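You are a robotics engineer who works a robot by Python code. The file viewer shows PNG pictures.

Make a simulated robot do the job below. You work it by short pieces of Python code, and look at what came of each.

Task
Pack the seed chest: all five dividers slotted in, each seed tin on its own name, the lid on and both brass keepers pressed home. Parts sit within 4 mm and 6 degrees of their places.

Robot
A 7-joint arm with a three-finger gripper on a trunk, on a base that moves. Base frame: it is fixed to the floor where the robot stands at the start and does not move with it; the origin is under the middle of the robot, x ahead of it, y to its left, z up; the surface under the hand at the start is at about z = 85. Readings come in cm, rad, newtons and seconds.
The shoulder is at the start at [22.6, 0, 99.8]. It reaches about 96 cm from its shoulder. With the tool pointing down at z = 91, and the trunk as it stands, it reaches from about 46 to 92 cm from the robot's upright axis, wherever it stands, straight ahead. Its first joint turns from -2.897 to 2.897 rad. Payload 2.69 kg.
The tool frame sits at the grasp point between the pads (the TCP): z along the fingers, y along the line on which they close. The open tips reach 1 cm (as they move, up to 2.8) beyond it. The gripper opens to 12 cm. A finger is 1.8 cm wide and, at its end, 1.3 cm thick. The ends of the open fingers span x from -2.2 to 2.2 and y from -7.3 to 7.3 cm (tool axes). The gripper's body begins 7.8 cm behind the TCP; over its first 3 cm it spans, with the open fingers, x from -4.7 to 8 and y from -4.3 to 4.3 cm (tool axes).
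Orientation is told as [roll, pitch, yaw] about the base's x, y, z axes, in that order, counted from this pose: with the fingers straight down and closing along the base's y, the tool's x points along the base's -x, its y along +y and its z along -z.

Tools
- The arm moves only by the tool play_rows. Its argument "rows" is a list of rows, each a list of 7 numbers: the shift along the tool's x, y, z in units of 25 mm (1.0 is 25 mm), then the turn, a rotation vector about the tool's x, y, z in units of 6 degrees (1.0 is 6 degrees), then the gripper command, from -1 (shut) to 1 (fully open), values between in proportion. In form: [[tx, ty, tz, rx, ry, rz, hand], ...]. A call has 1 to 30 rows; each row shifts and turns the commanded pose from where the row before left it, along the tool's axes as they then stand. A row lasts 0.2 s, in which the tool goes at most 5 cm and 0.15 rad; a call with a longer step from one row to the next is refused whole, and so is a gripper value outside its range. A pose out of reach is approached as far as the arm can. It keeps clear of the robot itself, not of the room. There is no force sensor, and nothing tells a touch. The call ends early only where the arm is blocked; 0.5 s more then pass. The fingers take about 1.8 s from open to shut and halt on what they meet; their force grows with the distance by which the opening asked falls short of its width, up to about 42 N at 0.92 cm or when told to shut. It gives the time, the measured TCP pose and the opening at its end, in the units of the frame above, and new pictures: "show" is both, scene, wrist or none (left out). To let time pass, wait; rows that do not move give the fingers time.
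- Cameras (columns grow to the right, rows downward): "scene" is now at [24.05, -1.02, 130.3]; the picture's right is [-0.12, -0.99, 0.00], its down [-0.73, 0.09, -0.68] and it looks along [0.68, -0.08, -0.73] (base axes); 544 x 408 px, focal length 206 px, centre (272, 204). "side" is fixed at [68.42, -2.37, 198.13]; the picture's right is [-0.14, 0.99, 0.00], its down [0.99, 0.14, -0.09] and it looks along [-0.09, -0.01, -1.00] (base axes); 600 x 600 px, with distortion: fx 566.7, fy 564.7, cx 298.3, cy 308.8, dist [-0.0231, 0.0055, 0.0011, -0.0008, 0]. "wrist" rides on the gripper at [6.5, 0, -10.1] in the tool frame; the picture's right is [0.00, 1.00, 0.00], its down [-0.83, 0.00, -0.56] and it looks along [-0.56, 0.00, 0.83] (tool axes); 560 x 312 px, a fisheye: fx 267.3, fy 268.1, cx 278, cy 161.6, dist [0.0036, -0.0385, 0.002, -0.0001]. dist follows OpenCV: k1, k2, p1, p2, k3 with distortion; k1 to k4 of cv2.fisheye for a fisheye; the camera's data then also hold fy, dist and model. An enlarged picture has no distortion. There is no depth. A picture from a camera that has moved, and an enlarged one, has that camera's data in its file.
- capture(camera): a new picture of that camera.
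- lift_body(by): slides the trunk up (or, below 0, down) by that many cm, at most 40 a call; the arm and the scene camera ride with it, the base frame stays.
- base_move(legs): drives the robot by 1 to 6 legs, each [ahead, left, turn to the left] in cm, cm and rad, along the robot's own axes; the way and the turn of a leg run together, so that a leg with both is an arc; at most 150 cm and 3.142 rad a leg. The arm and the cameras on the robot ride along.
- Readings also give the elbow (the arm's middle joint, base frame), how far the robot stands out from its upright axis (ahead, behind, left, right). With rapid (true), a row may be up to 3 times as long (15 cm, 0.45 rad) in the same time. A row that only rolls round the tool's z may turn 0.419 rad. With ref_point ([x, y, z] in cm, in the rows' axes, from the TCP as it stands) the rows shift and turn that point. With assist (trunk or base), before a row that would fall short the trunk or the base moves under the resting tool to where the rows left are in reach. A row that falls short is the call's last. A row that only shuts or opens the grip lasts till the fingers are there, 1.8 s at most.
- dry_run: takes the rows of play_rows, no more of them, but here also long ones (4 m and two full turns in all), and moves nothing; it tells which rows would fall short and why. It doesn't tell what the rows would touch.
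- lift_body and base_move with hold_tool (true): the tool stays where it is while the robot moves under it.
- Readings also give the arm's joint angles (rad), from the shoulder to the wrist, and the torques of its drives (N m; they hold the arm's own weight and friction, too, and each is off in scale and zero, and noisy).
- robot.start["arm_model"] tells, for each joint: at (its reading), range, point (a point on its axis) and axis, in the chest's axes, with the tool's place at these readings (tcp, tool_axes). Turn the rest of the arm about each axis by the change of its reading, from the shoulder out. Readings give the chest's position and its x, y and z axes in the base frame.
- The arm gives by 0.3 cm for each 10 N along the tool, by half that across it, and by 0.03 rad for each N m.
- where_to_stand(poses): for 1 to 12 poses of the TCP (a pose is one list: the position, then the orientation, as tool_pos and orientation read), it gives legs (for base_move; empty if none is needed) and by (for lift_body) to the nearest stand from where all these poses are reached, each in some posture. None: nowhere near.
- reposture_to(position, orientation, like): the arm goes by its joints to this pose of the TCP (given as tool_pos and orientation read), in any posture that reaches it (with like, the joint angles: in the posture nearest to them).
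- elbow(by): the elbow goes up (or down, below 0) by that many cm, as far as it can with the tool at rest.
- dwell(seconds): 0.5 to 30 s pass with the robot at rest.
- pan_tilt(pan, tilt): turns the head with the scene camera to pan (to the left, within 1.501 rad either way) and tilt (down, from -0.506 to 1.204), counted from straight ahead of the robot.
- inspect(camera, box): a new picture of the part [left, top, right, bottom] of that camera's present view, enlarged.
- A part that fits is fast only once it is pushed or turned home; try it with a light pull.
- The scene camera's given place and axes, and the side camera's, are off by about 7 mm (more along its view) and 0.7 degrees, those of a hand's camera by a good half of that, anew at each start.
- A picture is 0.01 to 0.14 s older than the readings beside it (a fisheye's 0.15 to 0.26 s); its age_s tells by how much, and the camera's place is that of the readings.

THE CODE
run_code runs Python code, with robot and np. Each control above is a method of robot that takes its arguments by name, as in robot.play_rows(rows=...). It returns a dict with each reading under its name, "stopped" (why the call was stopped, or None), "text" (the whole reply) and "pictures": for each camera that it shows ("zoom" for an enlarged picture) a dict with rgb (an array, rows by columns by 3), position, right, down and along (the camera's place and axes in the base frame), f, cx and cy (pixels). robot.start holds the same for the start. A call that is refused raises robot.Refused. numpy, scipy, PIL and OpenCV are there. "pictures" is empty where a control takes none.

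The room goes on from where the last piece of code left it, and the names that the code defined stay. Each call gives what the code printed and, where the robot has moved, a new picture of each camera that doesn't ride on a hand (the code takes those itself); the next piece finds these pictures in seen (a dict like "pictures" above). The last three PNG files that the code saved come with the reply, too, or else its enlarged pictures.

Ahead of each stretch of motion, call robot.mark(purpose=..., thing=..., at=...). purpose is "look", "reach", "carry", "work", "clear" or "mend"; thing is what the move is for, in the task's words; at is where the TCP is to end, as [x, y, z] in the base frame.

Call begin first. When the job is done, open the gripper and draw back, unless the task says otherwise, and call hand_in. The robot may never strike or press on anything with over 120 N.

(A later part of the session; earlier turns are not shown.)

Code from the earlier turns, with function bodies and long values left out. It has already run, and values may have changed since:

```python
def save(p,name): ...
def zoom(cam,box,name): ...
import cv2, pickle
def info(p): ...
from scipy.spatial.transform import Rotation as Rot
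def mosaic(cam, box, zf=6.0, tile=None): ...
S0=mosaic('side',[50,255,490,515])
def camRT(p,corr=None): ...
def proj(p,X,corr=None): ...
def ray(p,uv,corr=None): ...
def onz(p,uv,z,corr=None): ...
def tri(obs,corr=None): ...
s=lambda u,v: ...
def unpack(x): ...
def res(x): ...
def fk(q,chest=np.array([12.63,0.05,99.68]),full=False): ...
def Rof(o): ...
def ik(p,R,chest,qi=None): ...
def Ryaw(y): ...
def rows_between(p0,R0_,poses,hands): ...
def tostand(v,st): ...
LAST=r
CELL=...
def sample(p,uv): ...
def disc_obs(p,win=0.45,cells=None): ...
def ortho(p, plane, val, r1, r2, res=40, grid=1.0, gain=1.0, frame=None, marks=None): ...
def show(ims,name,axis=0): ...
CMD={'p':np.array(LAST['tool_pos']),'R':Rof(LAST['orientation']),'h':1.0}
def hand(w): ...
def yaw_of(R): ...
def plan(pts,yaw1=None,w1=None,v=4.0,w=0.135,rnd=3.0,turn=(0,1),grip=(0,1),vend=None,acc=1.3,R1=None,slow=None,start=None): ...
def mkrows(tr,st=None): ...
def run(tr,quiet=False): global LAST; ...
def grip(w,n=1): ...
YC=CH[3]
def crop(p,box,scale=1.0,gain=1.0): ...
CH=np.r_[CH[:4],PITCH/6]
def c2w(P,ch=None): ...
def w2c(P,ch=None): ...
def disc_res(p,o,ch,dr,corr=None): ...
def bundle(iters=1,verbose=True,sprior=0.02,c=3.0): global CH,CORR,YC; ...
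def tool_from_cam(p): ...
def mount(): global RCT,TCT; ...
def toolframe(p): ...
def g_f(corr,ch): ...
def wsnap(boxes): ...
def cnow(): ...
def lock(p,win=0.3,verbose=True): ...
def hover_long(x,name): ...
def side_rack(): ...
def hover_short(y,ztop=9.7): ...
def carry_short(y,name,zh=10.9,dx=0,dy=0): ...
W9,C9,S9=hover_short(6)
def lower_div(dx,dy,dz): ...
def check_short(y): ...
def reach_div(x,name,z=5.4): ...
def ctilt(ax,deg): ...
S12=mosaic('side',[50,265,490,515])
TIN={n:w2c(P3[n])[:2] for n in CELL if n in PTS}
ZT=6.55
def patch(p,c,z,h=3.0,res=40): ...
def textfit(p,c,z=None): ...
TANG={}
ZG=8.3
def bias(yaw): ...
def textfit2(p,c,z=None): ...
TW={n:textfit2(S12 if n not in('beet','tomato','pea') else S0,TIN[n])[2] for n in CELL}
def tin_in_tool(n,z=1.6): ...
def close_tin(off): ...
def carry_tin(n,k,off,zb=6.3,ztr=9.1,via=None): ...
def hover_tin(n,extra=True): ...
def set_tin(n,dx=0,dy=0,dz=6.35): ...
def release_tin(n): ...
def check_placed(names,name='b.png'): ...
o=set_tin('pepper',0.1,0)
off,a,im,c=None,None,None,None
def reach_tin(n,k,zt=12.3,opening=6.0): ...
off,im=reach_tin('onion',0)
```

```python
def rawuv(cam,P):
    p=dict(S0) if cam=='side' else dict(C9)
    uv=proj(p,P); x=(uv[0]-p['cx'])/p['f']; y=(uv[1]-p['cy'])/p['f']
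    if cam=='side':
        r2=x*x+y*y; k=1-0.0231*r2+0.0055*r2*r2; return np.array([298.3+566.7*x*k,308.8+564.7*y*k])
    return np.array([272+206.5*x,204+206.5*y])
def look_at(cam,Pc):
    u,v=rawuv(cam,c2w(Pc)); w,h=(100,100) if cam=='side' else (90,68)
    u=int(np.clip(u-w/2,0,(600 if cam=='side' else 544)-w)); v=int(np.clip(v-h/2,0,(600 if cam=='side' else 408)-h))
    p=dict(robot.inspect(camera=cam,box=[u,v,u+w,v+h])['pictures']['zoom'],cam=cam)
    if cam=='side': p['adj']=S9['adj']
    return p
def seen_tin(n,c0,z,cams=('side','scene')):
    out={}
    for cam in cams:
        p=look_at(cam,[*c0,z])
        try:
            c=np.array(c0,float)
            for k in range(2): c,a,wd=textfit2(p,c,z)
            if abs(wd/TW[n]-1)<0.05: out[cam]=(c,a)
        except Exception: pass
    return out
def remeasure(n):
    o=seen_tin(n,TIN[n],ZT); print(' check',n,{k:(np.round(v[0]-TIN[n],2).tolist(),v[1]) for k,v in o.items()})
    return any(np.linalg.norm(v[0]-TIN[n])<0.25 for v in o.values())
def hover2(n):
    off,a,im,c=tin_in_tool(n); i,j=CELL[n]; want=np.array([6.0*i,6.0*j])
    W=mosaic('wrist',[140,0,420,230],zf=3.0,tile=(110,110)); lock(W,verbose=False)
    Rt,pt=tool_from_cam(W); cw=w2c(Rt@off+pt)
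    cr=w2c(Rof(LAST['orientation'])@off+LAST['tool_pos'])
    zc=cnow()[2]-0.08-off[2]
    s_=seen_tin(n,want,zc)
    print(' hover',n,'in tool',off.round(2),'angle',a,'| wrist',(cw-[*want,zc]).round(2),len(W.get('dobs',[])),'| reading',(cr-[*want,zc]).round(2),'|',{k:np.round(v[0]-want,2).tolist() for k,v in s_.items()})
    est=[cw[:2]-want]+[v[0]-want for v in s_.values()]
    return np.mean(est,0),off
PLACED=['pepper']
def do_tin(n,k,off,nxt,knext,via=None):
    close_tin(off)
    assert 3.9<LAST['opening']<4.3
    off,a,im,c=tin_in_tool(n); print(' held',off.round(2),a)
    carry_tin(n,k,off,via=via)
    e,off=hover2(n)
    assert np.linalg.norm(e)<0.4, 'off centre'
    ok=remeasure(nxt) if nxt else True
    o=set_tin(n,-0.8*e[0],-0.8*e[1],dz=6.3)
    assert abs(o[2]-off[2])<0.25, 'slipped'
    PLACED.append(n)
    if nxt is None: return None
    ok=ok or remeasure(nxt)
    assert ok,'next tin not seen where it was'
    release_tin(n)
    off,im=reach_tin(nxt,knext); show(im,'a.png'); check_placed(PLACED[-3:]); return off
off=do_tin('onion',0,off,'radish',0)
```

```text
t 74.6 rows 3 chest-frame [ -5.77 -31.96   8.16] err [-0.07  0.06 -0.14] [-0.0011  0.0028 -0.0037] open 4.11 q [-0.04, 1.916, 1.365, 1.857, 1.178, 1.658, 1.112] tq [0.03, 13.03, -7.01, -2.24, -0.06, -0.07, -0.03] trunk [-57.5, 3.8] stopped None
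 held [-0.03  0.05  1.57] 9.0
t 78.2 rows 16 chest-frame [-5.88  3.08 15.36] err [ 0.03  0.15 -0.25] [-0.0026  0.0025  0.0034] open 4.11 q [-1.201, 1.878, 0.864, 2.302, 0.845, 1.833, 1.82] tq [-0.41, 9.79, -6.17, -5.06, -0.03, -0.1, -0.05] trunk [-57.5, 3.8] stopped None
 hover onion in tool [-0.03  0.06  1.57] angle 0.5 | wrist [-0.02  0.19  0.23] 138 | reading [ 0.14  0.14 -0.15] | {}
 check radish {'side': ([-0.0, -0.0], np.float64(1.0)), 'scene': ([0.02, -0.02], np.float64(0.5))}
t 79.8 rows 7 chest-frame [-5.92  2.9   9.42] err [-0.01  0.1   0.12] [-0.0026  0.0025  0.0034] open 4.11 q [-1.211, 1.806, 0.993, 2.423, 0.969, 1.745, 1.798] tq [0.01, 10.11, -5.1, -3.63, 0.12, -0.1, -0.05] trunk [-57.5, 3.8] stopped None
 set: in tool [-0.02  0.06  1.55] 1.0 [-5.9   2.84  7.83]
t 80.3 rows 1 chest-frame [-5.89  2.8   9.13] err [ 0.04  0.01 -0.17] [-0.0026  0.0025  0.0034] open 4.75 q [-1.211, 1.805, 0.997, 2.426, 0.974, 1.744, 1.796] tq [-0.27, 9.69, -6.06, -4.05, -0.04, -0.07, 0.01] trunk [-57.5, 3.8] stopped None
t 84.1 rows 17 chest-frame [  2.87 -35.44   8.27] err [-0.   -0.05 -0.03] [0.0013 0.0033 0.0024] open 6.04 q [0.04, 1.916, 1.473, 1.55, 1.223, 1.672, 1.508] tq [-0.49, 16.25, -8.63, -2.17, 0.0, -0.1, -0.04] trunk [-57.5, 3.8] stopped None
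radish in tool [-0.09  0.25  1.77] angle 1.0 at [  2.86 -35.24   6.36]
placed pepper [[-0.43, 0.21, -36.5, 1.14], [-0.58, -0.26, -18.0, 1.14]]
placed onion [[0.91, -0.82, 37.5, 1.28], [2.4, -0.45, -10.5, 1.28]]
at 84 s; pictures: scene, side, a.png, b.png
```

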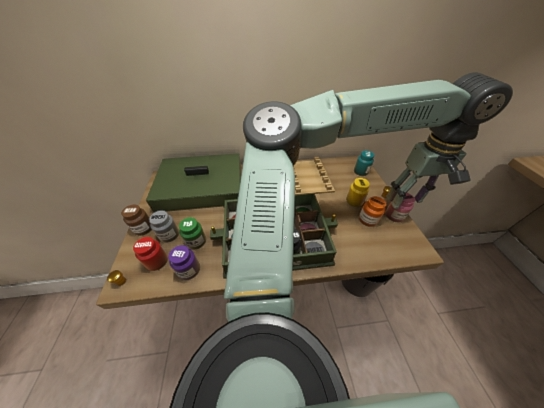

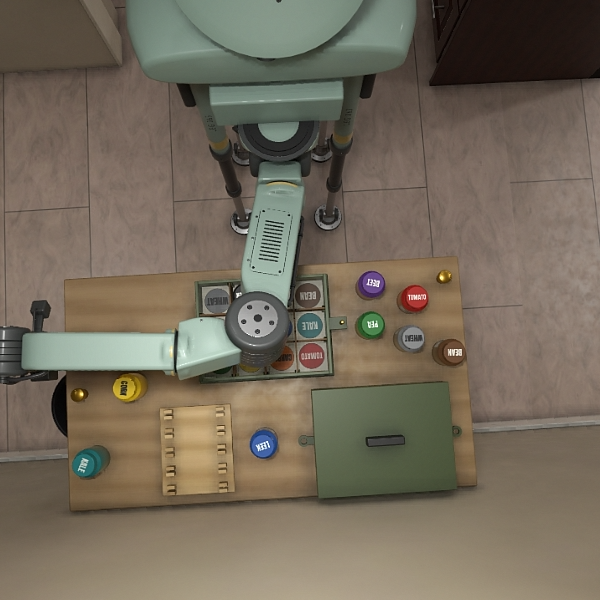

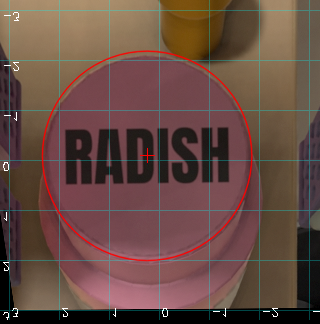

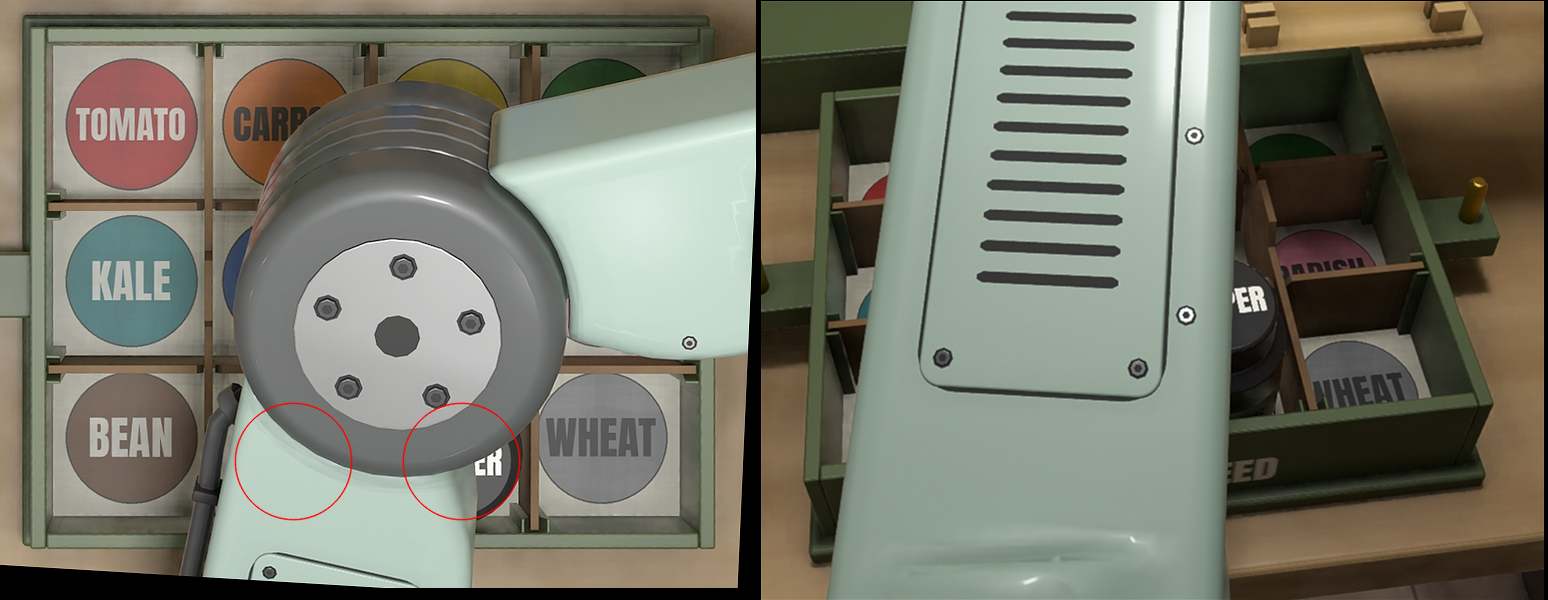

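```python
def close_tin(off):
    d=np.array([off[0],off[1],np.clip(off[2]-1.6,-0.2,0.25)])
    t=dict(CMD); t['p']=CMD['p']+CMD['R']@d; t['h']=hand(5.0)
    t2=dict(t); t2['h']=hand(3.4)
    run([t,t2,t2] if np.linalg.norm(d)>0.14 else [dict(CMD,h=hand(3.4))])
def do_tin(n,k,off,nxt,knext,via=None):
    close_tin(off)
    assert 3.9<LAST['opening']<4.3
    off,a,im,c=tin_in_tool(n); print(' held',off.round(2),a)
    carry_tin(n,k,off,via=via)
    e,off=hover2(n)
    assert np.linalg.norm(e)<0.4, 'off centre'
    ok=remeasure(nxt) if nxt else True
    o=set_tin(n,-0.6*e[0],-0.6*e[1],dz=cnow()[2]-(7.74+off[2]))
    assert abs(o[2]-off[2])<0.25, 'slipped'
    check_placed(PLACED[-3:]); PLACED.append(n)
    if nxt is None: return None
    ok=ok or remeasure(nxt)
    assert ok,'next tin not seen where it was'
    release_tin(n)
    off,im=reach_tin(nxt,knext); show(im,'a.png'); return off
off=do_tin('radish',0,off,'carrot',0)
```

```text
t 85.5 rows 3 chest-frame [  2.87 -35.16   8.37] err [-0.1  -0.03  0.24] [-0.0051 -0.      0.0014] open 4.1 q [0.031, 1.916, 1.468, 1.557, 1.222, 1.67, 1.508] tq [-0.42, 13.6, -5.79, -1.64, 0.33, -0.31, -0.01] trunk [-57.5, 3.8] stopped None
 held [-0.06  0.04  1.53] 0.0
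t 88.7 rows 14 chest-frame [-0.17 -9.02 15.36] err [-0.19 -0.   -0.25] [-0.0031  0.0004  0.0034] open 4.1 q [-0.709, 1.873, 1.026, 2.075, 1.021, 1.864, 1.595] tq [-0.37, 12.1, -7.71, -3.76, -0.04, -0.11, -0.05] trunk [-57.5, 3.8] stopped None
 hover radish in tool [-0.06  0.04  1.53] angle 0.0 | wrist [-0.07  0.02  0.  ] 102 | reading [-0.11  0.02 -0.15] | {}
 check carrot {'side': ([0.01, 0.01], np.float64(-47.0)), 'scene': ([0.04, -0.01], np.float64(-46.5))}
t 90.4 rows 7 chest-frame [ 0.07 -9.04  9.31] err [0.   0.03 0.04] [-0.0047 -0.002   0.0014] open 4.1 q [-0.759, 1.864, 1.164, 2.18, 1.094, 1.714, 1.614] tq [-0.39, 10.27, -5.61, -2.12, -0.09, -0.18, -0.02] trunk [-57.5, 3.8] stopped None
 set: in tool [-0.08  0.04  1.55] 1.0 [ 0.14 -9.    7.86]
placed pepper [[0.39, 0.01, 1.5, 0.98], [0.07, 0.2, -0.5, 1.01]]
placed onion [[-0.44, 0.01, 1.0, 1.25], [-0.01, -0.01, 0.0, 1.0]]
t 91.0 rows 1 chest-frame [ 0.07 -9.02  9.08] err [-0.01  0.05 -0.19] [-0.0027 -0.0016  0.0014] open 4.63 q [-0.759, 1.862, 1.168, 2.183, 1.098, 1.712, 1.614] tq [0.02, 11.22, -7.37, -3.53, -0.1, -0.03, -0.02] trunk [-57.5, 3.8] stopped None
t 94.0 rows 13 chest-frame [  2.15 -27.05   7.99] err [-0.15  0.03 -0.32] [0.0039 0.0021 0.003 ] open 6.01 q [-0.183, 1.82, 1.316, 1.801, 1.262, 1.758, 2.264] tq [0.06, 14.44, -8.49, -2.05, 0.03, -0.09, -0.04] trunk [-57.5, 3.8] stopped None
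carrot in tool [ 1.47 -0.12  0.31] angle 65.5 at [  1.08 -26.16   7.71]
at 94 s; pictures: scene, side, b.png, a.png
```

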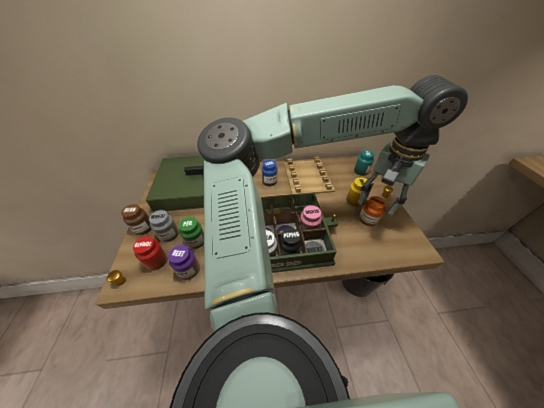

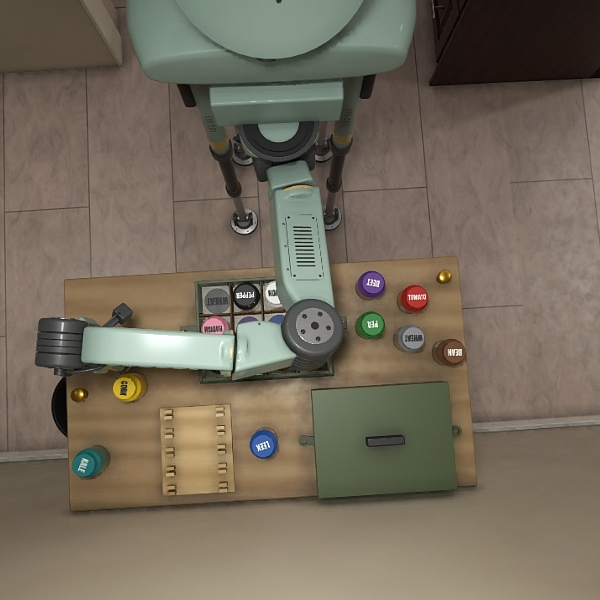

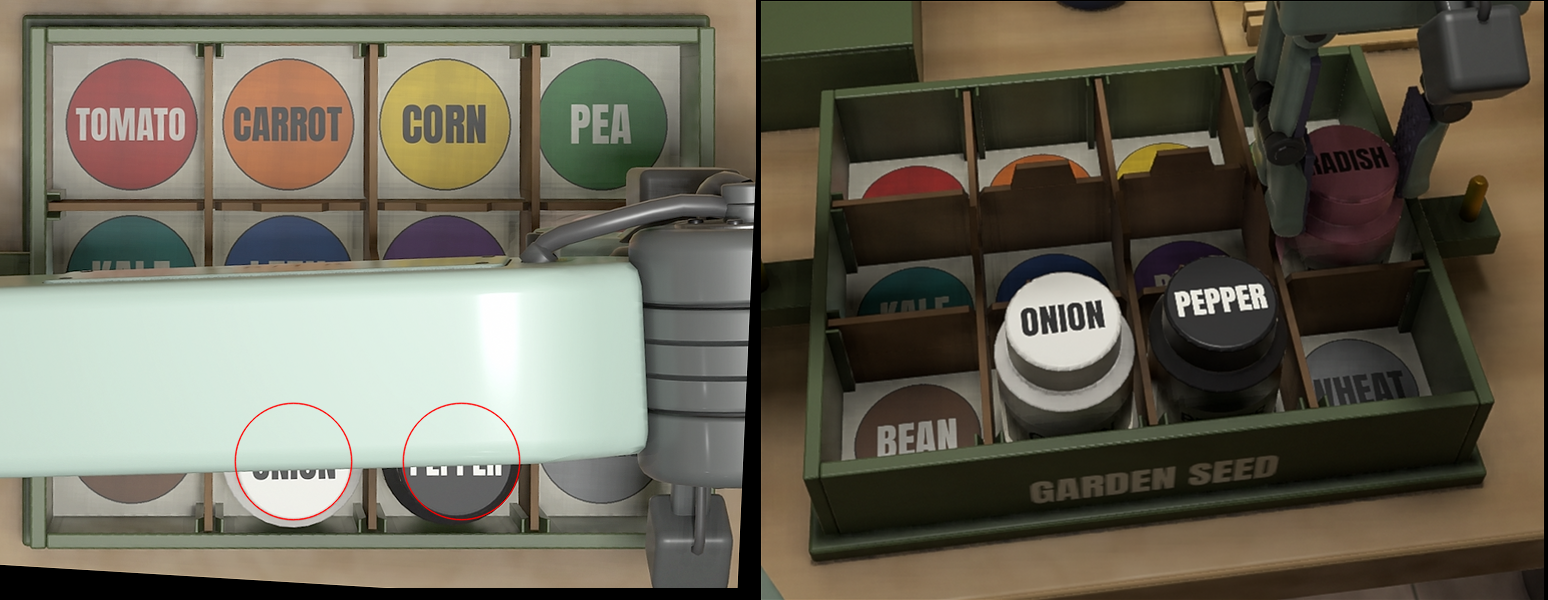

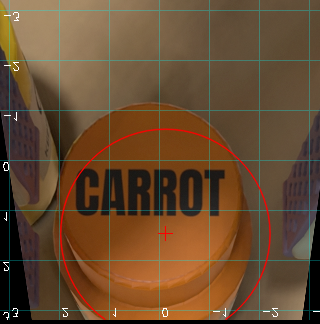

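```python
DARK={'carrot','corn','radish','onion','wheat'}
CURN=['carrot']
def textfit2(p,c,z=None,n=None):
    n=CURN[0] if n is None else n
    z=ZT if z is None else z
    I,X,Y_=patch(p,c,z,res=60); r_=np.hypot(X,Y_); m=r_<1.78
    L=(I.mean(-1) if n in DARK else I.min(-1)).astype(np.float32); L=cv2.GaussianBlur(L,(0,0),0.8)
    K=cv2.getStructuringElement(cv2.MORPH_ELLIPSE,(41,41))
    if n in DARK: bg=cv2.morphologyEx(L,cv2.MORPH_CLOSE,K); d=(bg-L)/(bg+3)
    else: bg=cv2.morphologyEx(L,cv2.MORPH_OPEN,K); d=(L-bg)
    thr=0.5*np.percentile(d[m],95)
    T=(d>thr)&(r_<1.95)
    nl,lab,stt,cen=cv2.connectedComponentsWithStats(T.astype(np.uint8))
    T=np.isin(lab,[i for i in range(1,nl) if stt[i,4]>500 and np.median(r_[lab==i])<1.72])
    pts_=np.stack([X[T],Y_[T]],1)[::2]
    A=np.radians(np.arange(-90,90,0.5)); U=pts_@np.array([np.cos(A),np.sin(A)]); q=np.percentile(U,[1,99],axis=0); a=A[np.argmin(q[1]-q[0])]
    e1=np.array([np.cos(a),np.sin(a)]); e2=np.array([-e1[1],e1[0]]); u=np.percentile(pts_@e1,[1,99]); v=np.percentile(pts_@e2,[0.5,99.5])
    return np.array(c)+e1*u.mean()+e2*v.mean(),np.degrees(a),v[1]-v[0]
TW={n:textfit2(S12 if n not in('beet','tomato','pea') else S0,TIN[n],n=n)[2] for n in CELL}; print({k:round(float(v),3) for k,v in TW.items()})
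_tit=tin_in_tool; _seen=seen_tin
def tin_in_tool(n,z=1.6): CURN[0]=n; return _tit(n,z)
def seen_tin(n,c0,z,cams=('side','scene')): CURN[0]=n; return _seen(n,c0,z,cams)
def check_placed(names,name='b.png'):
    for n in names:
        want=6.0*np.array(CELL[n]); o=seen_tin(n,want,7.55)
        print(' placed',n,{k:(np.round(v[0]-want,2).tolist(),float(v[1])) for k,v in o.items()})
    C=mosaic('scene',[215,185,345,285]); save(C,name)
off,a,im,c=tin_in_tool('carrot'); print(off.round(2),a,c.round(2)); show(im,'a.png')
check_placed(PLACED)
```

```text
{'tomato': 3.237, 'carrot': 3.232, 'corn': 2.57, 'pea': 1.823, 'kale': 2.382, 'leek': 2.282, 'beet': 2.29, 'radish': 3.214, 'bean': 2.517, 'onion': 2.917, 'pepper': 3.22, 'wheat': 3.239}
[-0.03  0.24  1.59] -46.5 [  2.36 -26.98   6.44]
 placed pepper {'side': ([0.03, 0.19], -0.5), 'scene': ([0.05, 0.2], 0.0)}
 placed onion {}
 placed radish {'side': ([0.0, -0.01], 1.0), 'scene': ([0.02, -0.0], 1.0)}
at 94 s; pictures: a.png, b.png
```

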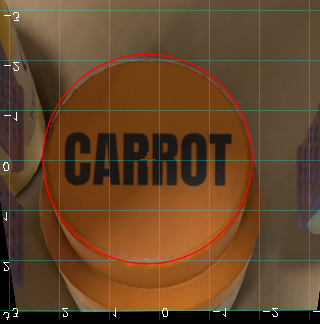

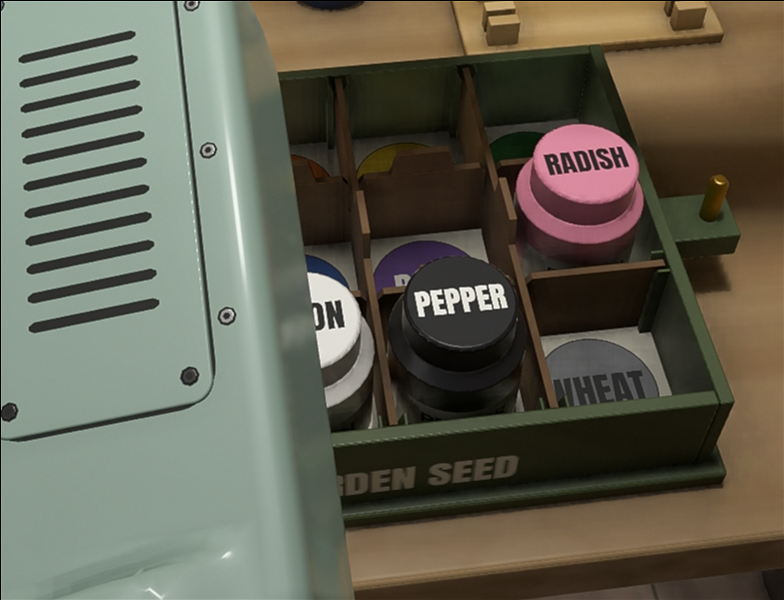

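```python
def close_tin(off):
    d=np.array([off[0],off[1],np.clip(off[2]-1.65,-0.2,0.05)])
    t=dict(CMD); t['p']=CMD['p']+CMD['R']@d; t['h']=hand(5.0)
    t2=dict(t); t2['h']=hand(3.4)
    run([t,t2,t2] if np.linalg.norm(d)>0.14 else [dict(CMD,h=hand(3.4))])
PO={'corn':[0,0.12],'kale':[0,0.12]}
def reach_tin(n,k,zt=12.3,opening=6.0):
    yaw=YC+np.radians(90*k+TANG[n]); g=np.r_[TIN[n]-bias(yaw)+PO.get(n,0),ZG]
    robot.mark(purpose='reach',thing=n+' tin',at=c2w(g).round(1).tolist())
    s0=cnow(); rise=max(zt,s0[2]+3.3)
    tr=plan([c2w([s0[0],s0[1],rise]),c2w([g[0],g[1],zt+0.5]),c2w(g)],rnd=[1.6,2.5],slow=[(-2.0,0,1.2)],yaw1=yaw,turn=(rise-s0[2]-0.7,-3.0),w1=opening,grip=(rise-s0[2],rise-s0[2]+8),R1=Ryaw(yaw))
    d=robot.dry_run(rows=mkrows(tr)[:30])['text']
    if 'every row' not in d: print(d); raise RuntimeError('reach')
    run(tr)
    off,a,im,c=tin_in_tool(n); print(n,'in tool',off.round(2),'angle',a,'at',c.round(2)); return off,im
off=do_tin('carrot',0,off,'corn',0)
```

```text
t 95.1 rows 3 chest-frame [  2.37 -26.93   8.24] err [-0.11  0.01 -0.11] [ 0.002   0.0011 -0.005 ] open 4.1 q [-0.192, 1.826, 1.321, 1.801, 1.258, 1.749, 2.281] tq [-0.08, 13.84, -7.28, -1.81, 0.05, -0.03, -0.04] trunk [-57.5, 3.8] stopped None
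 held [0.01 0.05 1.56] -46.5
t 98.5 rows 15 chest-frame [ 5.99  3.04 15.41] err [-0.12  0.07 -0.2 ] [ 0.0014 -0.0018 -0.0006] open 4.1 q [-1.045, 1.923, 1.1, 1.988, 1.045, 1.824, 2.042] tq [-0.3, 11.95, -8.12, -3.64, -0.03, -0.06, -0.04] trunk [-57.5, 3.8] stopped None
 hover carrot in tool [-0.01  0.05  1.6 ] angle 0.0 | wrist [ 0.03  0.1  -0.08] 165 | reading [ 0.01  0.09 -0.1 ] | {'scene': [-0.32, 0.13]}
 check corn {'side': ([0.01, 0.01], np.float64(83.5)), 'scene': ([0.04, -0.02], np.float64(83.0))}
t 100.2 rows 7 chest-frame [6.28 2.84 9.38] err [ 0.1  -0.02  0.04] [ 0.0016 -0.0027 -0.0006] open 4.1 q [-1.054, 1.843, 1.199, 2.086, 1.148, 1.744, 2.016] tq [0.0, 11.59, -6.87, -2.32, -0.23, -0.04, 0.02] trunk [-57.5, 3.8] stopped None
 set: in tool [-0.01  0.05  1.59] 0.0 [6.23 3.02 7.67]
 placed pepper {'side': ([0.03, 0.19], -0.5), 'scene': ([0.05, 0.19], -0.5)}
 placed onion {'side': ([-0.04, -0.02], 0.5), 'scene': ([-0.02, -0.01], 0.0)}
 placed radish {'side': ([0.0, -0.01], 1.0), 'scene': ([0.03, -0.01], 0.5)}
t 100.7 rows 1 chest-frame [6.23 2.9  9.18] err [ 0.04  0.03 -0.16] [ 0.0016 -0.0027 -0.0006] open 4.64 q [-1.054, 1.841, 1.201, 2.089, 1.15, 1.742, 2.016] tq [-0.17, 12.37, -7.9, -2.85, -0.07, -0.04, -0.03] trunk [-57.5, 3.8] stopped None
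t 104.5 rows 17 chest-frame [  9.9  -25.98   8.09] err [-0.07  0.   -0.21] [-0.0032  0.0028 -0.0032] open 5.99 q [-0.218, 1.937, 1.475, 1.607, 1.196, 1.646, 0.267] tq [-0.44, 15.91, -8.81, -2.4, -0.05, -0.16, 0.0] trunk [-57.5, 3.8] stopped None
corn in tool [-0.05 -0.    1.57] angle 83.5 at [  9.9  -26.02   6.54]
at 105 s; pictures: scene, side, b.png, a.png
```

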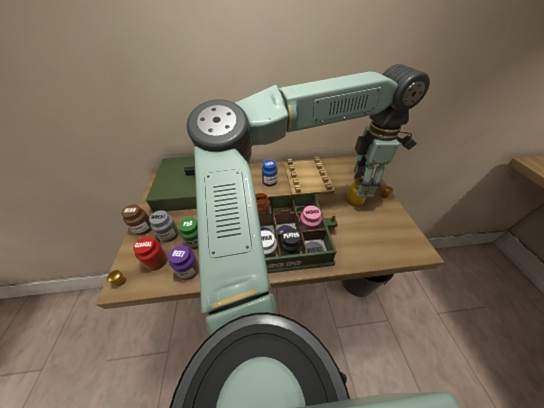

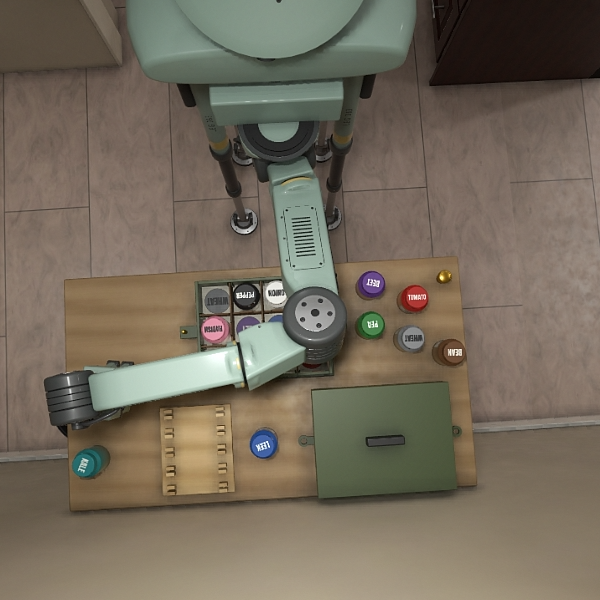

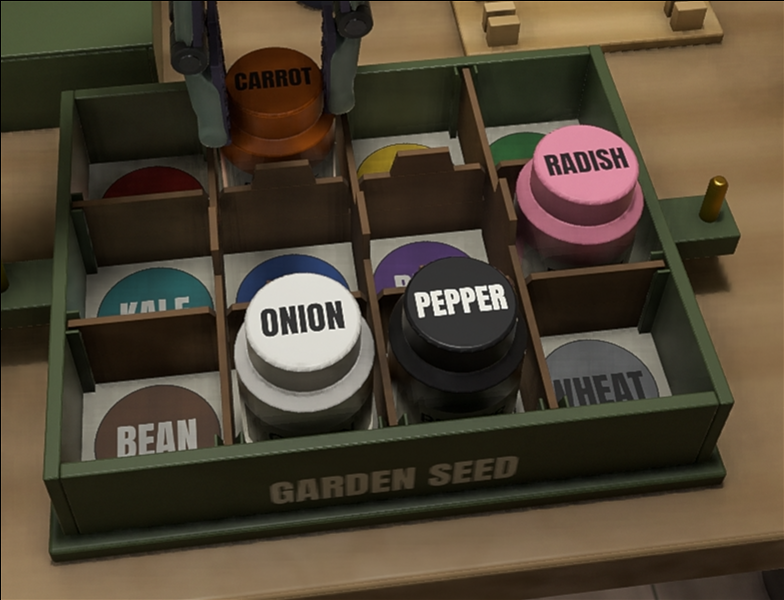

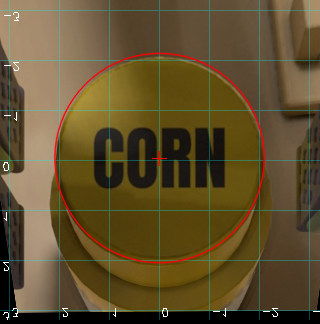

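```python
def hover2(n):
    off,a,im,c=tin_in_tool(n); i,j=CELL[n]; want=np.array([6.0*i,6.0*j])
    W=mosaic('wrist',[140,0,420,230],zf=3.0,tile=(110,110)); lock(W,verbose=False)
    Rt,pt=tool_from_cam(W); cw=w2c(Rt@off+pt)
    cr=w2c(Rof(LAST['orientation'])@off+LAST['tool_pos']); cc=w2c(CMD['R']@off+CMD['p'])
    zc=cnow()[2]-0.2-off[2]
    s_=seen_tin(n,want,zc)
    print(' hover',n,'in tool',off.round(2),'angle',a,'| wrist',(cw-[*want,zc]).round(2),len(W.get('dobs',[])),'| reading',(cr-[*want,zc]).round(2),'|',{k:np.round(v[0]-want,2).tolist() for k,v in s_.items()})
    est=[cw[:2]-want,cr[:2]-want,cc[:2]+bias(CMD['yaw'])-want]
    e=np.mean(est,0)
    if 'scene' in s_: e[1]=0.6*e[1]+0.4*(s_['scene'][0][1]-want[1])
    return e+[0.05,0],off
off=do_tin('corn',0,off,'kale',0)
```

```text
t 105.5 rows 1 chest-frame [  9.89 -25.98   8.37] err [-0.08  0.    0.07] [-0.0031  0.0008 -0.0032] open 4.12 q [-0.218, 1.941, 1.471, 1.606, 1.194, 1.648, 0.269] tq [-0.12, 15.21, -7.66, -2.42, 0.02, -0.16, -0.01] trunk [-57.5, 3.8] stopped None
 held [-0.05  0.04  1.57] 83.0
t 109.2 rows 16 chest-frame [ 6.16 -2.92 15.38] err [ 0.1   0.16 -0.23] [ 0.0004 -0.002  -0.0056] open 4.12 q [-0.874, 1.929, 1.117, 1.96, 1.054, 1.822, 1.906] tq [-0.17, 12.45, -8.19, -3.99, -0.11, 0.08, -0.05] trunk [-57.5, 3.8] stopped None
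 hover corn in tool [-0.06  0.05  1.59] angle -0.5 | wrist [ 0.1   0.05 -0.08] 150 | reading [ 0.23  0.12 -0.01] | {'scene': [0.03, 0.06]}
 check kale {'side': ([-0.01, -0.0], np.float64(67.5)), 'scene': ([0.07, -0.02], np.float64(66.5))}
t 110.9 rows 7 chest-frame [ 6.03 -3.08  9.33] err [ 0.09  0.04 -0.  ] [ 0.0004 -0.002  -0.0056] open 4.12 q [-0.888, 1.847, 1.211, 2.068, 1.154, 1.738, 1.874] tq [-0.31, 11.56, -6.74, -1.85, -0.28, -0.03, 0.0] trunk [-57.5, 3.8] stopped None
 set: in tool [-0.04  0.05  1.56] 0.5 [ 6.14 -3.15  7.95]
 placed onion {'side': ([-0.04, -0.01], 0.5), 'scene': ([-0.02, 0.0], 0.0)}
 placed radish {'side': ([0.0, -0.01], 1.0), 'scene': ([0.03, 0.0], 0.5)}
 placed carrot {'scene': ([0.22, 0.08], 0.0)}
t 111.8 rows 1 chest-frame [ 6.01 -3.05  9.14] err [ 0.06  0.06 -0.19] [ 0.0004 -0.002  -0.0036] open 4.73 q [-0.89, 1.845, 1.213, 2.073, 1.155, 1.737, 1.871] tq [0.11, 12.73, -7.97, -3.0, -0.07, 0.0, -0.01] trunk [-57.5, 3.8] stopped None
t 115.5 rows 16 chest-frame [ 23.62 -33.98   8.21] err [ 0.07 -0.05 -0.09] [ 0.      0.     -0.0017] open 6.03 q [0.269, 1.876, 1.686, 0.672, 1.292, 1.74, 1.012] tq [-0.35, 23.16, -5.49, -1.55, -0.13, -0.07, -0.01] trunk [-57.5, 3.8] stopped None
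kale in tool [-0.15  0.21  1.32] angle 67.5 at [ 23.4  -33.65   6.85]
at 116 s; pictures: scene, side, b.png, a.png
```

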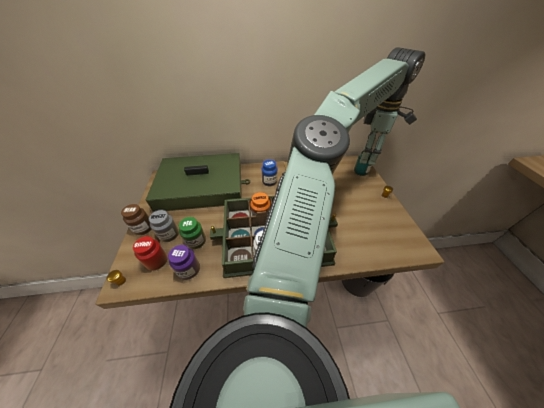

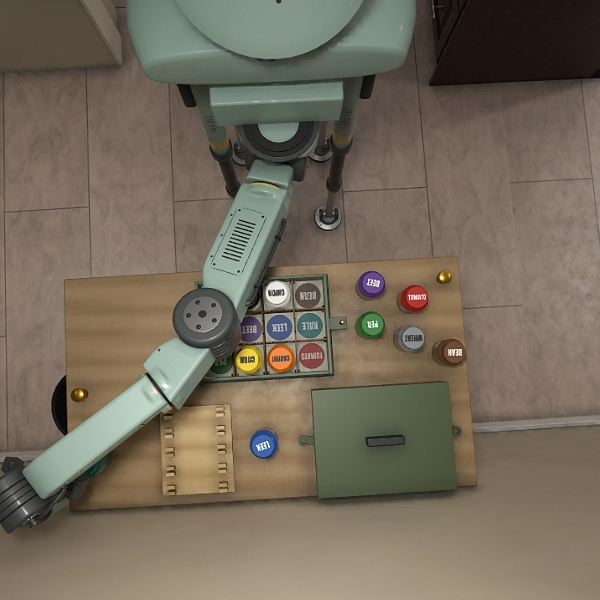

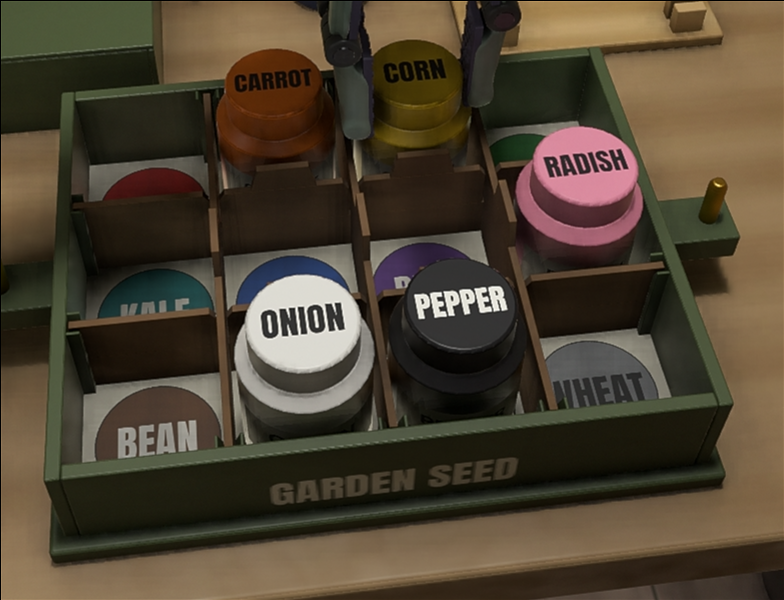

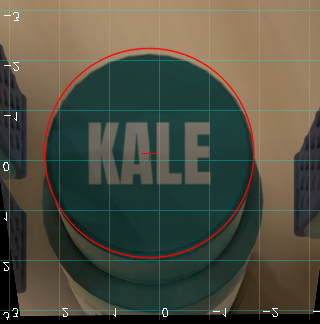

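```python
check_placed(['carrot','corn'])
off=do_tin('kale',0,off*[0.7,1,1],'leek',0,via=[20.5,-30.5,18.4])
```

```text
placed carrot {'side': ([0.18, 0.05], 0.0), 'scene': ([0.2, 0.08], 0.0)}
 placed corn {'side': ([0.01, -0.02], -0.5)}
t 116.8 rows 3 chest-frame [ 23.39 -33.69   8.49] err [-0.02  0.05 -0.01] [-0.0004 -0.002  -0.0017] open 4.12 q [0.251, 1.883, 1.681, 0.7, 1.288, 1.738, 1.0] tq [-0.08, 21.59, -4.89, -1.25, -0.16, -0.06, -0.05] trunk [-57.5, 3.8] stopped None
 held [-0.    0.04  1.62] 67.5
t 121.0 rows 19 chest-frame [-0.05  8.98 15.39] err [-0.14  0.01 -0.22] [-0.0033 -0.0037  0.0014] open 4.12 q [-1.323, 1.904, 0.995, 2.154, 0.958, 1.819, 2.124] tq [-0.38, 10.72, -6.96, -4.77, -0.06, 0.08, 0.03] trunk [-57.5, 3.8] stopped None
 hover kale in tool [-0.03  0.05  1.67] angle 0.5 | wrist [0.   0.1  0.31] 102 | reading [-0.02  0.02 -0.  ] | {'scene': [-0.12, 0.08]}
 check leek {'side': ([-0.01, -0.0], np.float64(16.5)), 'scene': ([0.05, 0.03], np.float64(16.0))}
t 122.8 rows 7 chest-frame [0.07 9.06 9.27] err [-0.01  0.15 -0.15] [-0.0029 -0.0057  0.0014] open 4.12 q [-1.335, 1.831, 1.108, 2.264, 1.07, 1.735, 2.103] tq [0.29, 11.16, -6.08, -3.44, -0.07, 0.1, -0.06] trunk [-57.5, 3.8] stopped None
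 set: in tool [0.02 0.04 1.59] 0.0 [0.08 8.92 7.84]
 placed radish {'side': ([0.0, -0.01], 1.0), 'scene': ([0.03, -0.0], 0.0)}
 placed carrot {'side': ([0.18, 0.05], 0.0), 'scene': ([0.21, 0.08], 0.5)}
 placed corn {'side': ([0.02, -0.03], -0.5), 'scene': ([0.05, -0.01], 0.0)}
t 123.3 rows 1 chest-frame [0.03 8.97 9.37] err [-0.03  0.06 -0.05] [-0.0033 -0.0037  0.0014] open 4.73 q [-1.335, 1.831, 1.11, 2.265, 1.072, 1.733, 2.101] tq [-0.38, 10.63, -7.08, -3.45, -0.07, -0.06, 0.01] trunk [-57.5, 3.8] stopped None
t 126.3 rows 13 chest-frame [21.99 -1.25  8.11] err [-0.07 -0.1  -0.19] [ 0.0013  0.0018 -0.0036] open 6.01 q [-0.689, 1.913, 1.477, 1.517, 1.232, 1.681, 1.99] tq [-0.45, 16.45, -8.69, -2.05, -0.07, -0.09, -0.05] trunk [-57.5, 3.8] stopped None
leek in tool [0.07 0.11 1.66] angle 16.0 at [21.77 -1.15  6.53]
at 126 s; pictures: scene, side, b.png, a.png
```

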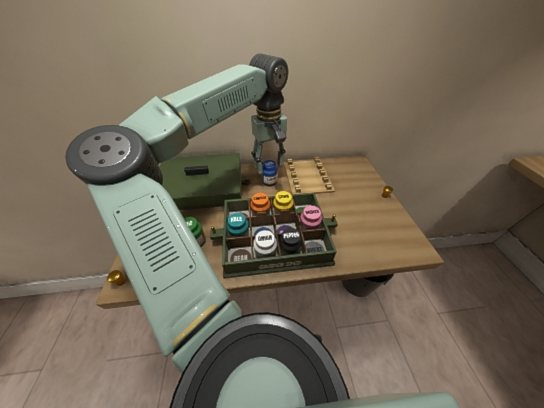

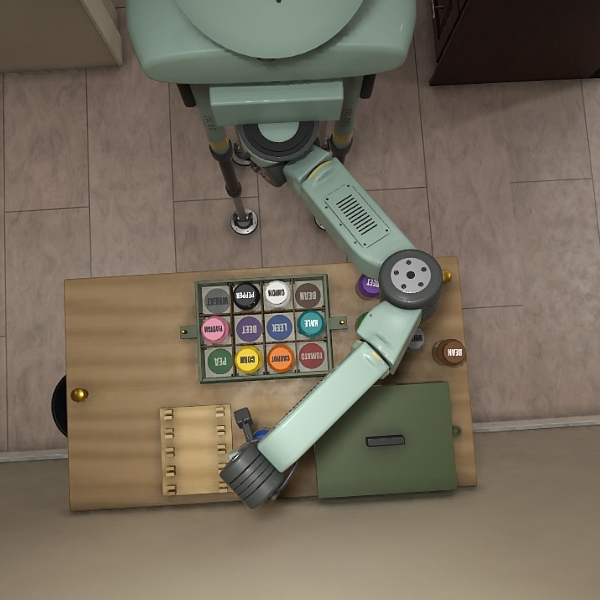

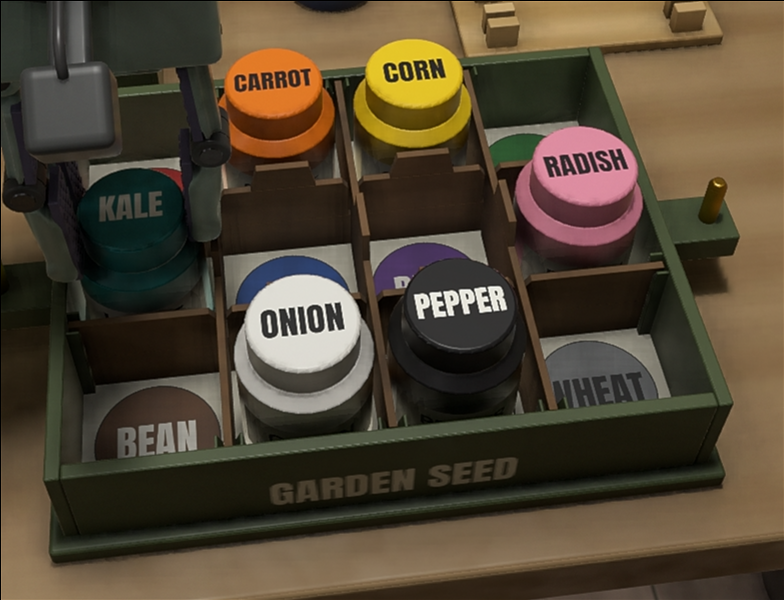

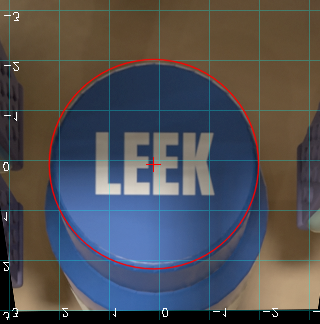

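```python
check_placed(['kale'])
off=do_tin('leek',0,off,'beet',0)
```

```text
placed kale {'side': ([0.0, 0.09], 0.5), 'scene': ([0.01, 0.11], -0.5)}
t 127.3 rows 1 chest-frame [22.11 -1.29  8.31] err [ 0.06 -0.12  0.01] [-0.0005  0.0009 -0.0036] open 4.18 q [-0.689, 1.913, 1.475, 1.517, 1.23, 1.681, 1.99] tq [-0.06, 15.23, -7.52, -1.7, -0.01, -0.21, -0.03] trunk [-57.5, 3.8] stopped None
 held [0.07 0.04 1.57] 16.0
t 130.5 rows 13 chest-frame [ 0.16  3.14 15.42] err [-0.03  0.2  -0.19] [0.0039 0.0008 0.0034] open 4.18 q [-1.164, 1.962, 1.016, 2.15, 0.932, 1.773, 1.97] tq [-0.26, 10.24, -6.9, -4.75, -0.04, -0.05, 0.03] trunk [-57.5, 3.8] stopped None
 hover leek in tool [0.08 0.04 1.54] angle 0.0 | wrist [0.03 0.   0.  ] 120 | reading [0.09 0.19 0.03] | {'scene': [-0.1, 0.05]}
 check beet {'scene': ([0.01, 0.03], np.float64(-14.500000000000002))}
t 132.1 rows 7 chest-frame [0.14 2.81 9.22] err [ 0.05 -0.09 -0.06] [0.002  0.0004 0.0034] open 4.18 q [-1.175, 1.899, 1.129, 2.264, 1.037, 1.679, 1.941] tq [-0.44, 9.92, -5.18, -2.47, 0.0, -0.23, 0.03] trunk [-57.5, 3.8] stopped None
 set: in tool [0.09 0.04 1.51] 0.0 [0.09 2.87 7.99]
 placed carrot {}
 placed corn {'side': ([0.02, -0.02], -0.5)}
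 placed kale {'scene': ([0.03, 0.12], -0.5)}
t 132.8 rows 1 chest-frame [0.1  2.91 9.06] err [-0.01 -0.   -0.22] [0.001  0.0002 0.0034] open 4.63 q [-1.175, 1.895, 1.133, 2.267, 1.042, 1.676, 1.941] tq [-0.07, 10.27, -6.58, -3.68, 0.03, -0.04, 0.03] trunk [-57.5, 3.8] stopped None
t 135.7 rows 12 chest-frame [-6.88 21.1   8.06] err [ 0.02 -0.05 -0.24] [-0.004   0.0002 -0.0032] open 5.99 q [-1.803, 1.761, 1.077, 2.349, 1.077, 1.768, 2.738] tq [-0.42, 10.55, -6.47, -3.23, 0.04, -0.05, 0.01] trunk [-57.5, 3.8] stopped None
beet in tool [-0.12 -0.15  1.48] angle -14.0 at [-6.93 20.93  6.79]
at 136 s; pictures: scene, side, b.png, a.png
```

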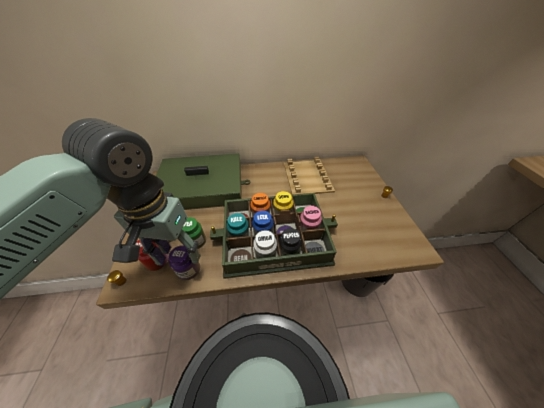

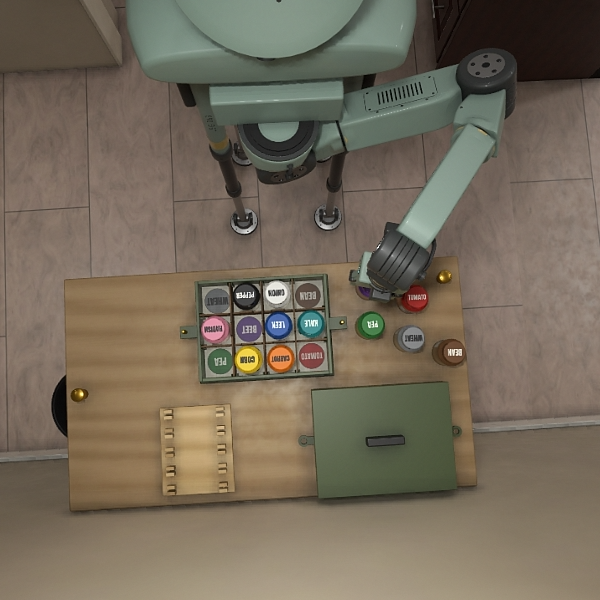

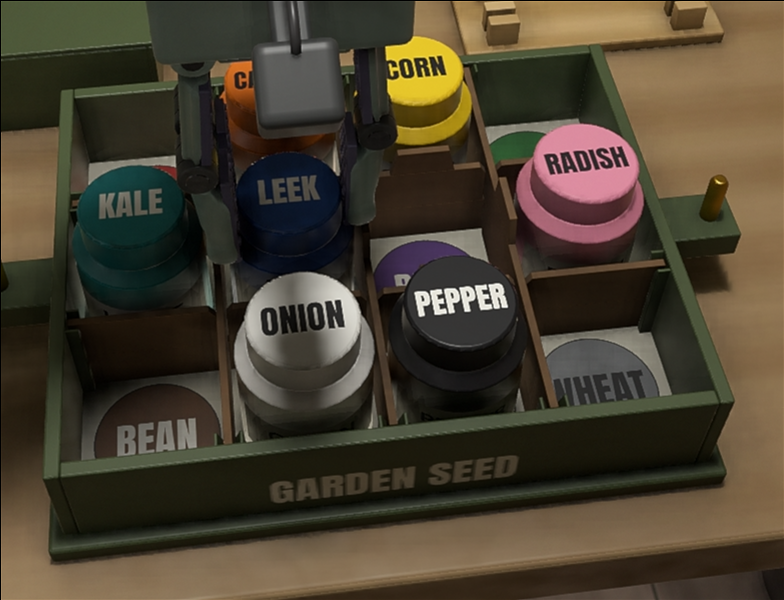

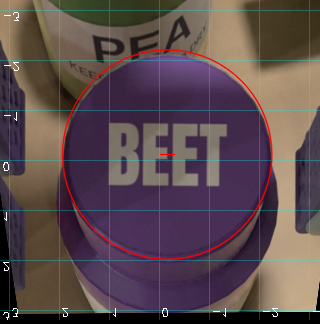

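```python
check_placed(['leek','kale','carrot'])
PO.update({'pea':[0,-0.12],'wheat':[0,-0.15],'bean':[0,-0.18],'tomato':[0,-0.15]})
off=do_tin('beet',0,off*[0.7,1,1],'pea',0)
```

```text
placed leek {'side': ([-0.07, -0.02], 0.0), 'scene': ([-0.04, -0.0], 0.5)}
 placed kale {'side': ([0.0, 0.09], -0.5), 'scene': ([0.02, 0.11], -0.5)}
 placed carrot {'side': ([0.18, 0.05], 0.0), 'scene': ([0.21, 0.08], 0.5)}
t 136.9 rows 3 chest-frame [-6.62 21.    8.3 ] err [ 0.23  0.06 -0.17] [-0.003   0.0001 -0.0032] open 4.15 q [-1.799, 1.766, 1.072, 2.347, 1.072, 1.77, 2.733] tq [-0.05, 10.68, -6.49, -3.58, -0.07, 0.01, -0.02] trunk [-57.5, 3.8] stopped None
 held [0.01 0.04 1.59] -14.500000000000002
t 140.1 rows 14 chest-frame [ 0.02 -3.08 15.46] err [-0.08 -0.04 -0.15] [-0.0004 -0.0031 -0.0026] open 4.15 q [-0.991, 2.002, 1.047, 2.128, 0.925, 1.735, 1.829] tq [-0.47, 10.0, -6.81, -4.78, 0.03, -0.13, 0.02] trunk [-57.5, 3.8] stopped None
 hover beet in tool [0.06 0.03 1.5 ] angle 0.0 | wrist [-0.08 -0.06  0.03] 85 | reading [-0.04 -0.05  0.07] | {'scene': [-0.23, -0.01]}
 check pea {'side': ([0.02, 0.0], np.float64(0.0)), 'scene': ([0.03, 0.02], np.float64(1.0))}
t 141.8 rows 7 chest-frame [ 0.07 -3.08  9.29] err [-0.03 -0.05  0.05] [-0.0004 -0.0031 -0.0026] open 4.15 q [-0.998, 1.941, 1.164, 2.241, 1.033, 1.634, 1.801] tq [0.61, 9.49, -5.24, -3.33, 0.02, -0.17, 0.03] trunk [-57.5, 3.8] stopped None
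 set: in tool [0.04 0.04 1.54] -0.5 [-0.06 -3.06  7.83]
 placed corn {'scene': ([0.05, -0.07], 0.0)}
 placed kale {'side': ([0.01, 0.1], 0.5), 'scene': ([0.04, 0.1], 0.0)}
 placed leek {'scene': ([-0.04, -0.01], 0.5)}
t 142.4 rows 1 chest-frame [ 0.06 -3.01  9.06] err [-0.05  0.02 -0.18] [-0.0004 -0.0031 -0.0026] open 4.63 q [-0.998, 1.939, 1.169, 2.244, 1.037, 1.63, 1.801] tq [0.05, 10.13, -6.53, -3.51, -0.05, -0.22, -0.04] trunk [-57.5, 3.8] stopped None
t 145.4 rows 13 chest-frame [ 1.15 20.4   8.1 ] err [ 0.21  0.06 -0.2 ] [-0.0005 -0.0022 -0.0048] open 5.95 q [-1.588, 1.833, 1.196, 2.161, 1.143, 1.721, 2.459] tq [-0.49, 11.51, -7.79, -2.72, 0.02, -0.02, -0.02] trunk [-57.5, 3.8] stopped None
pea in tool [ 0.1  -0.01  1.47] angle 0.0 at [ 0.9  20.43  6.73]
at 145 s; pictures: scene, side, b.png, a.png
```

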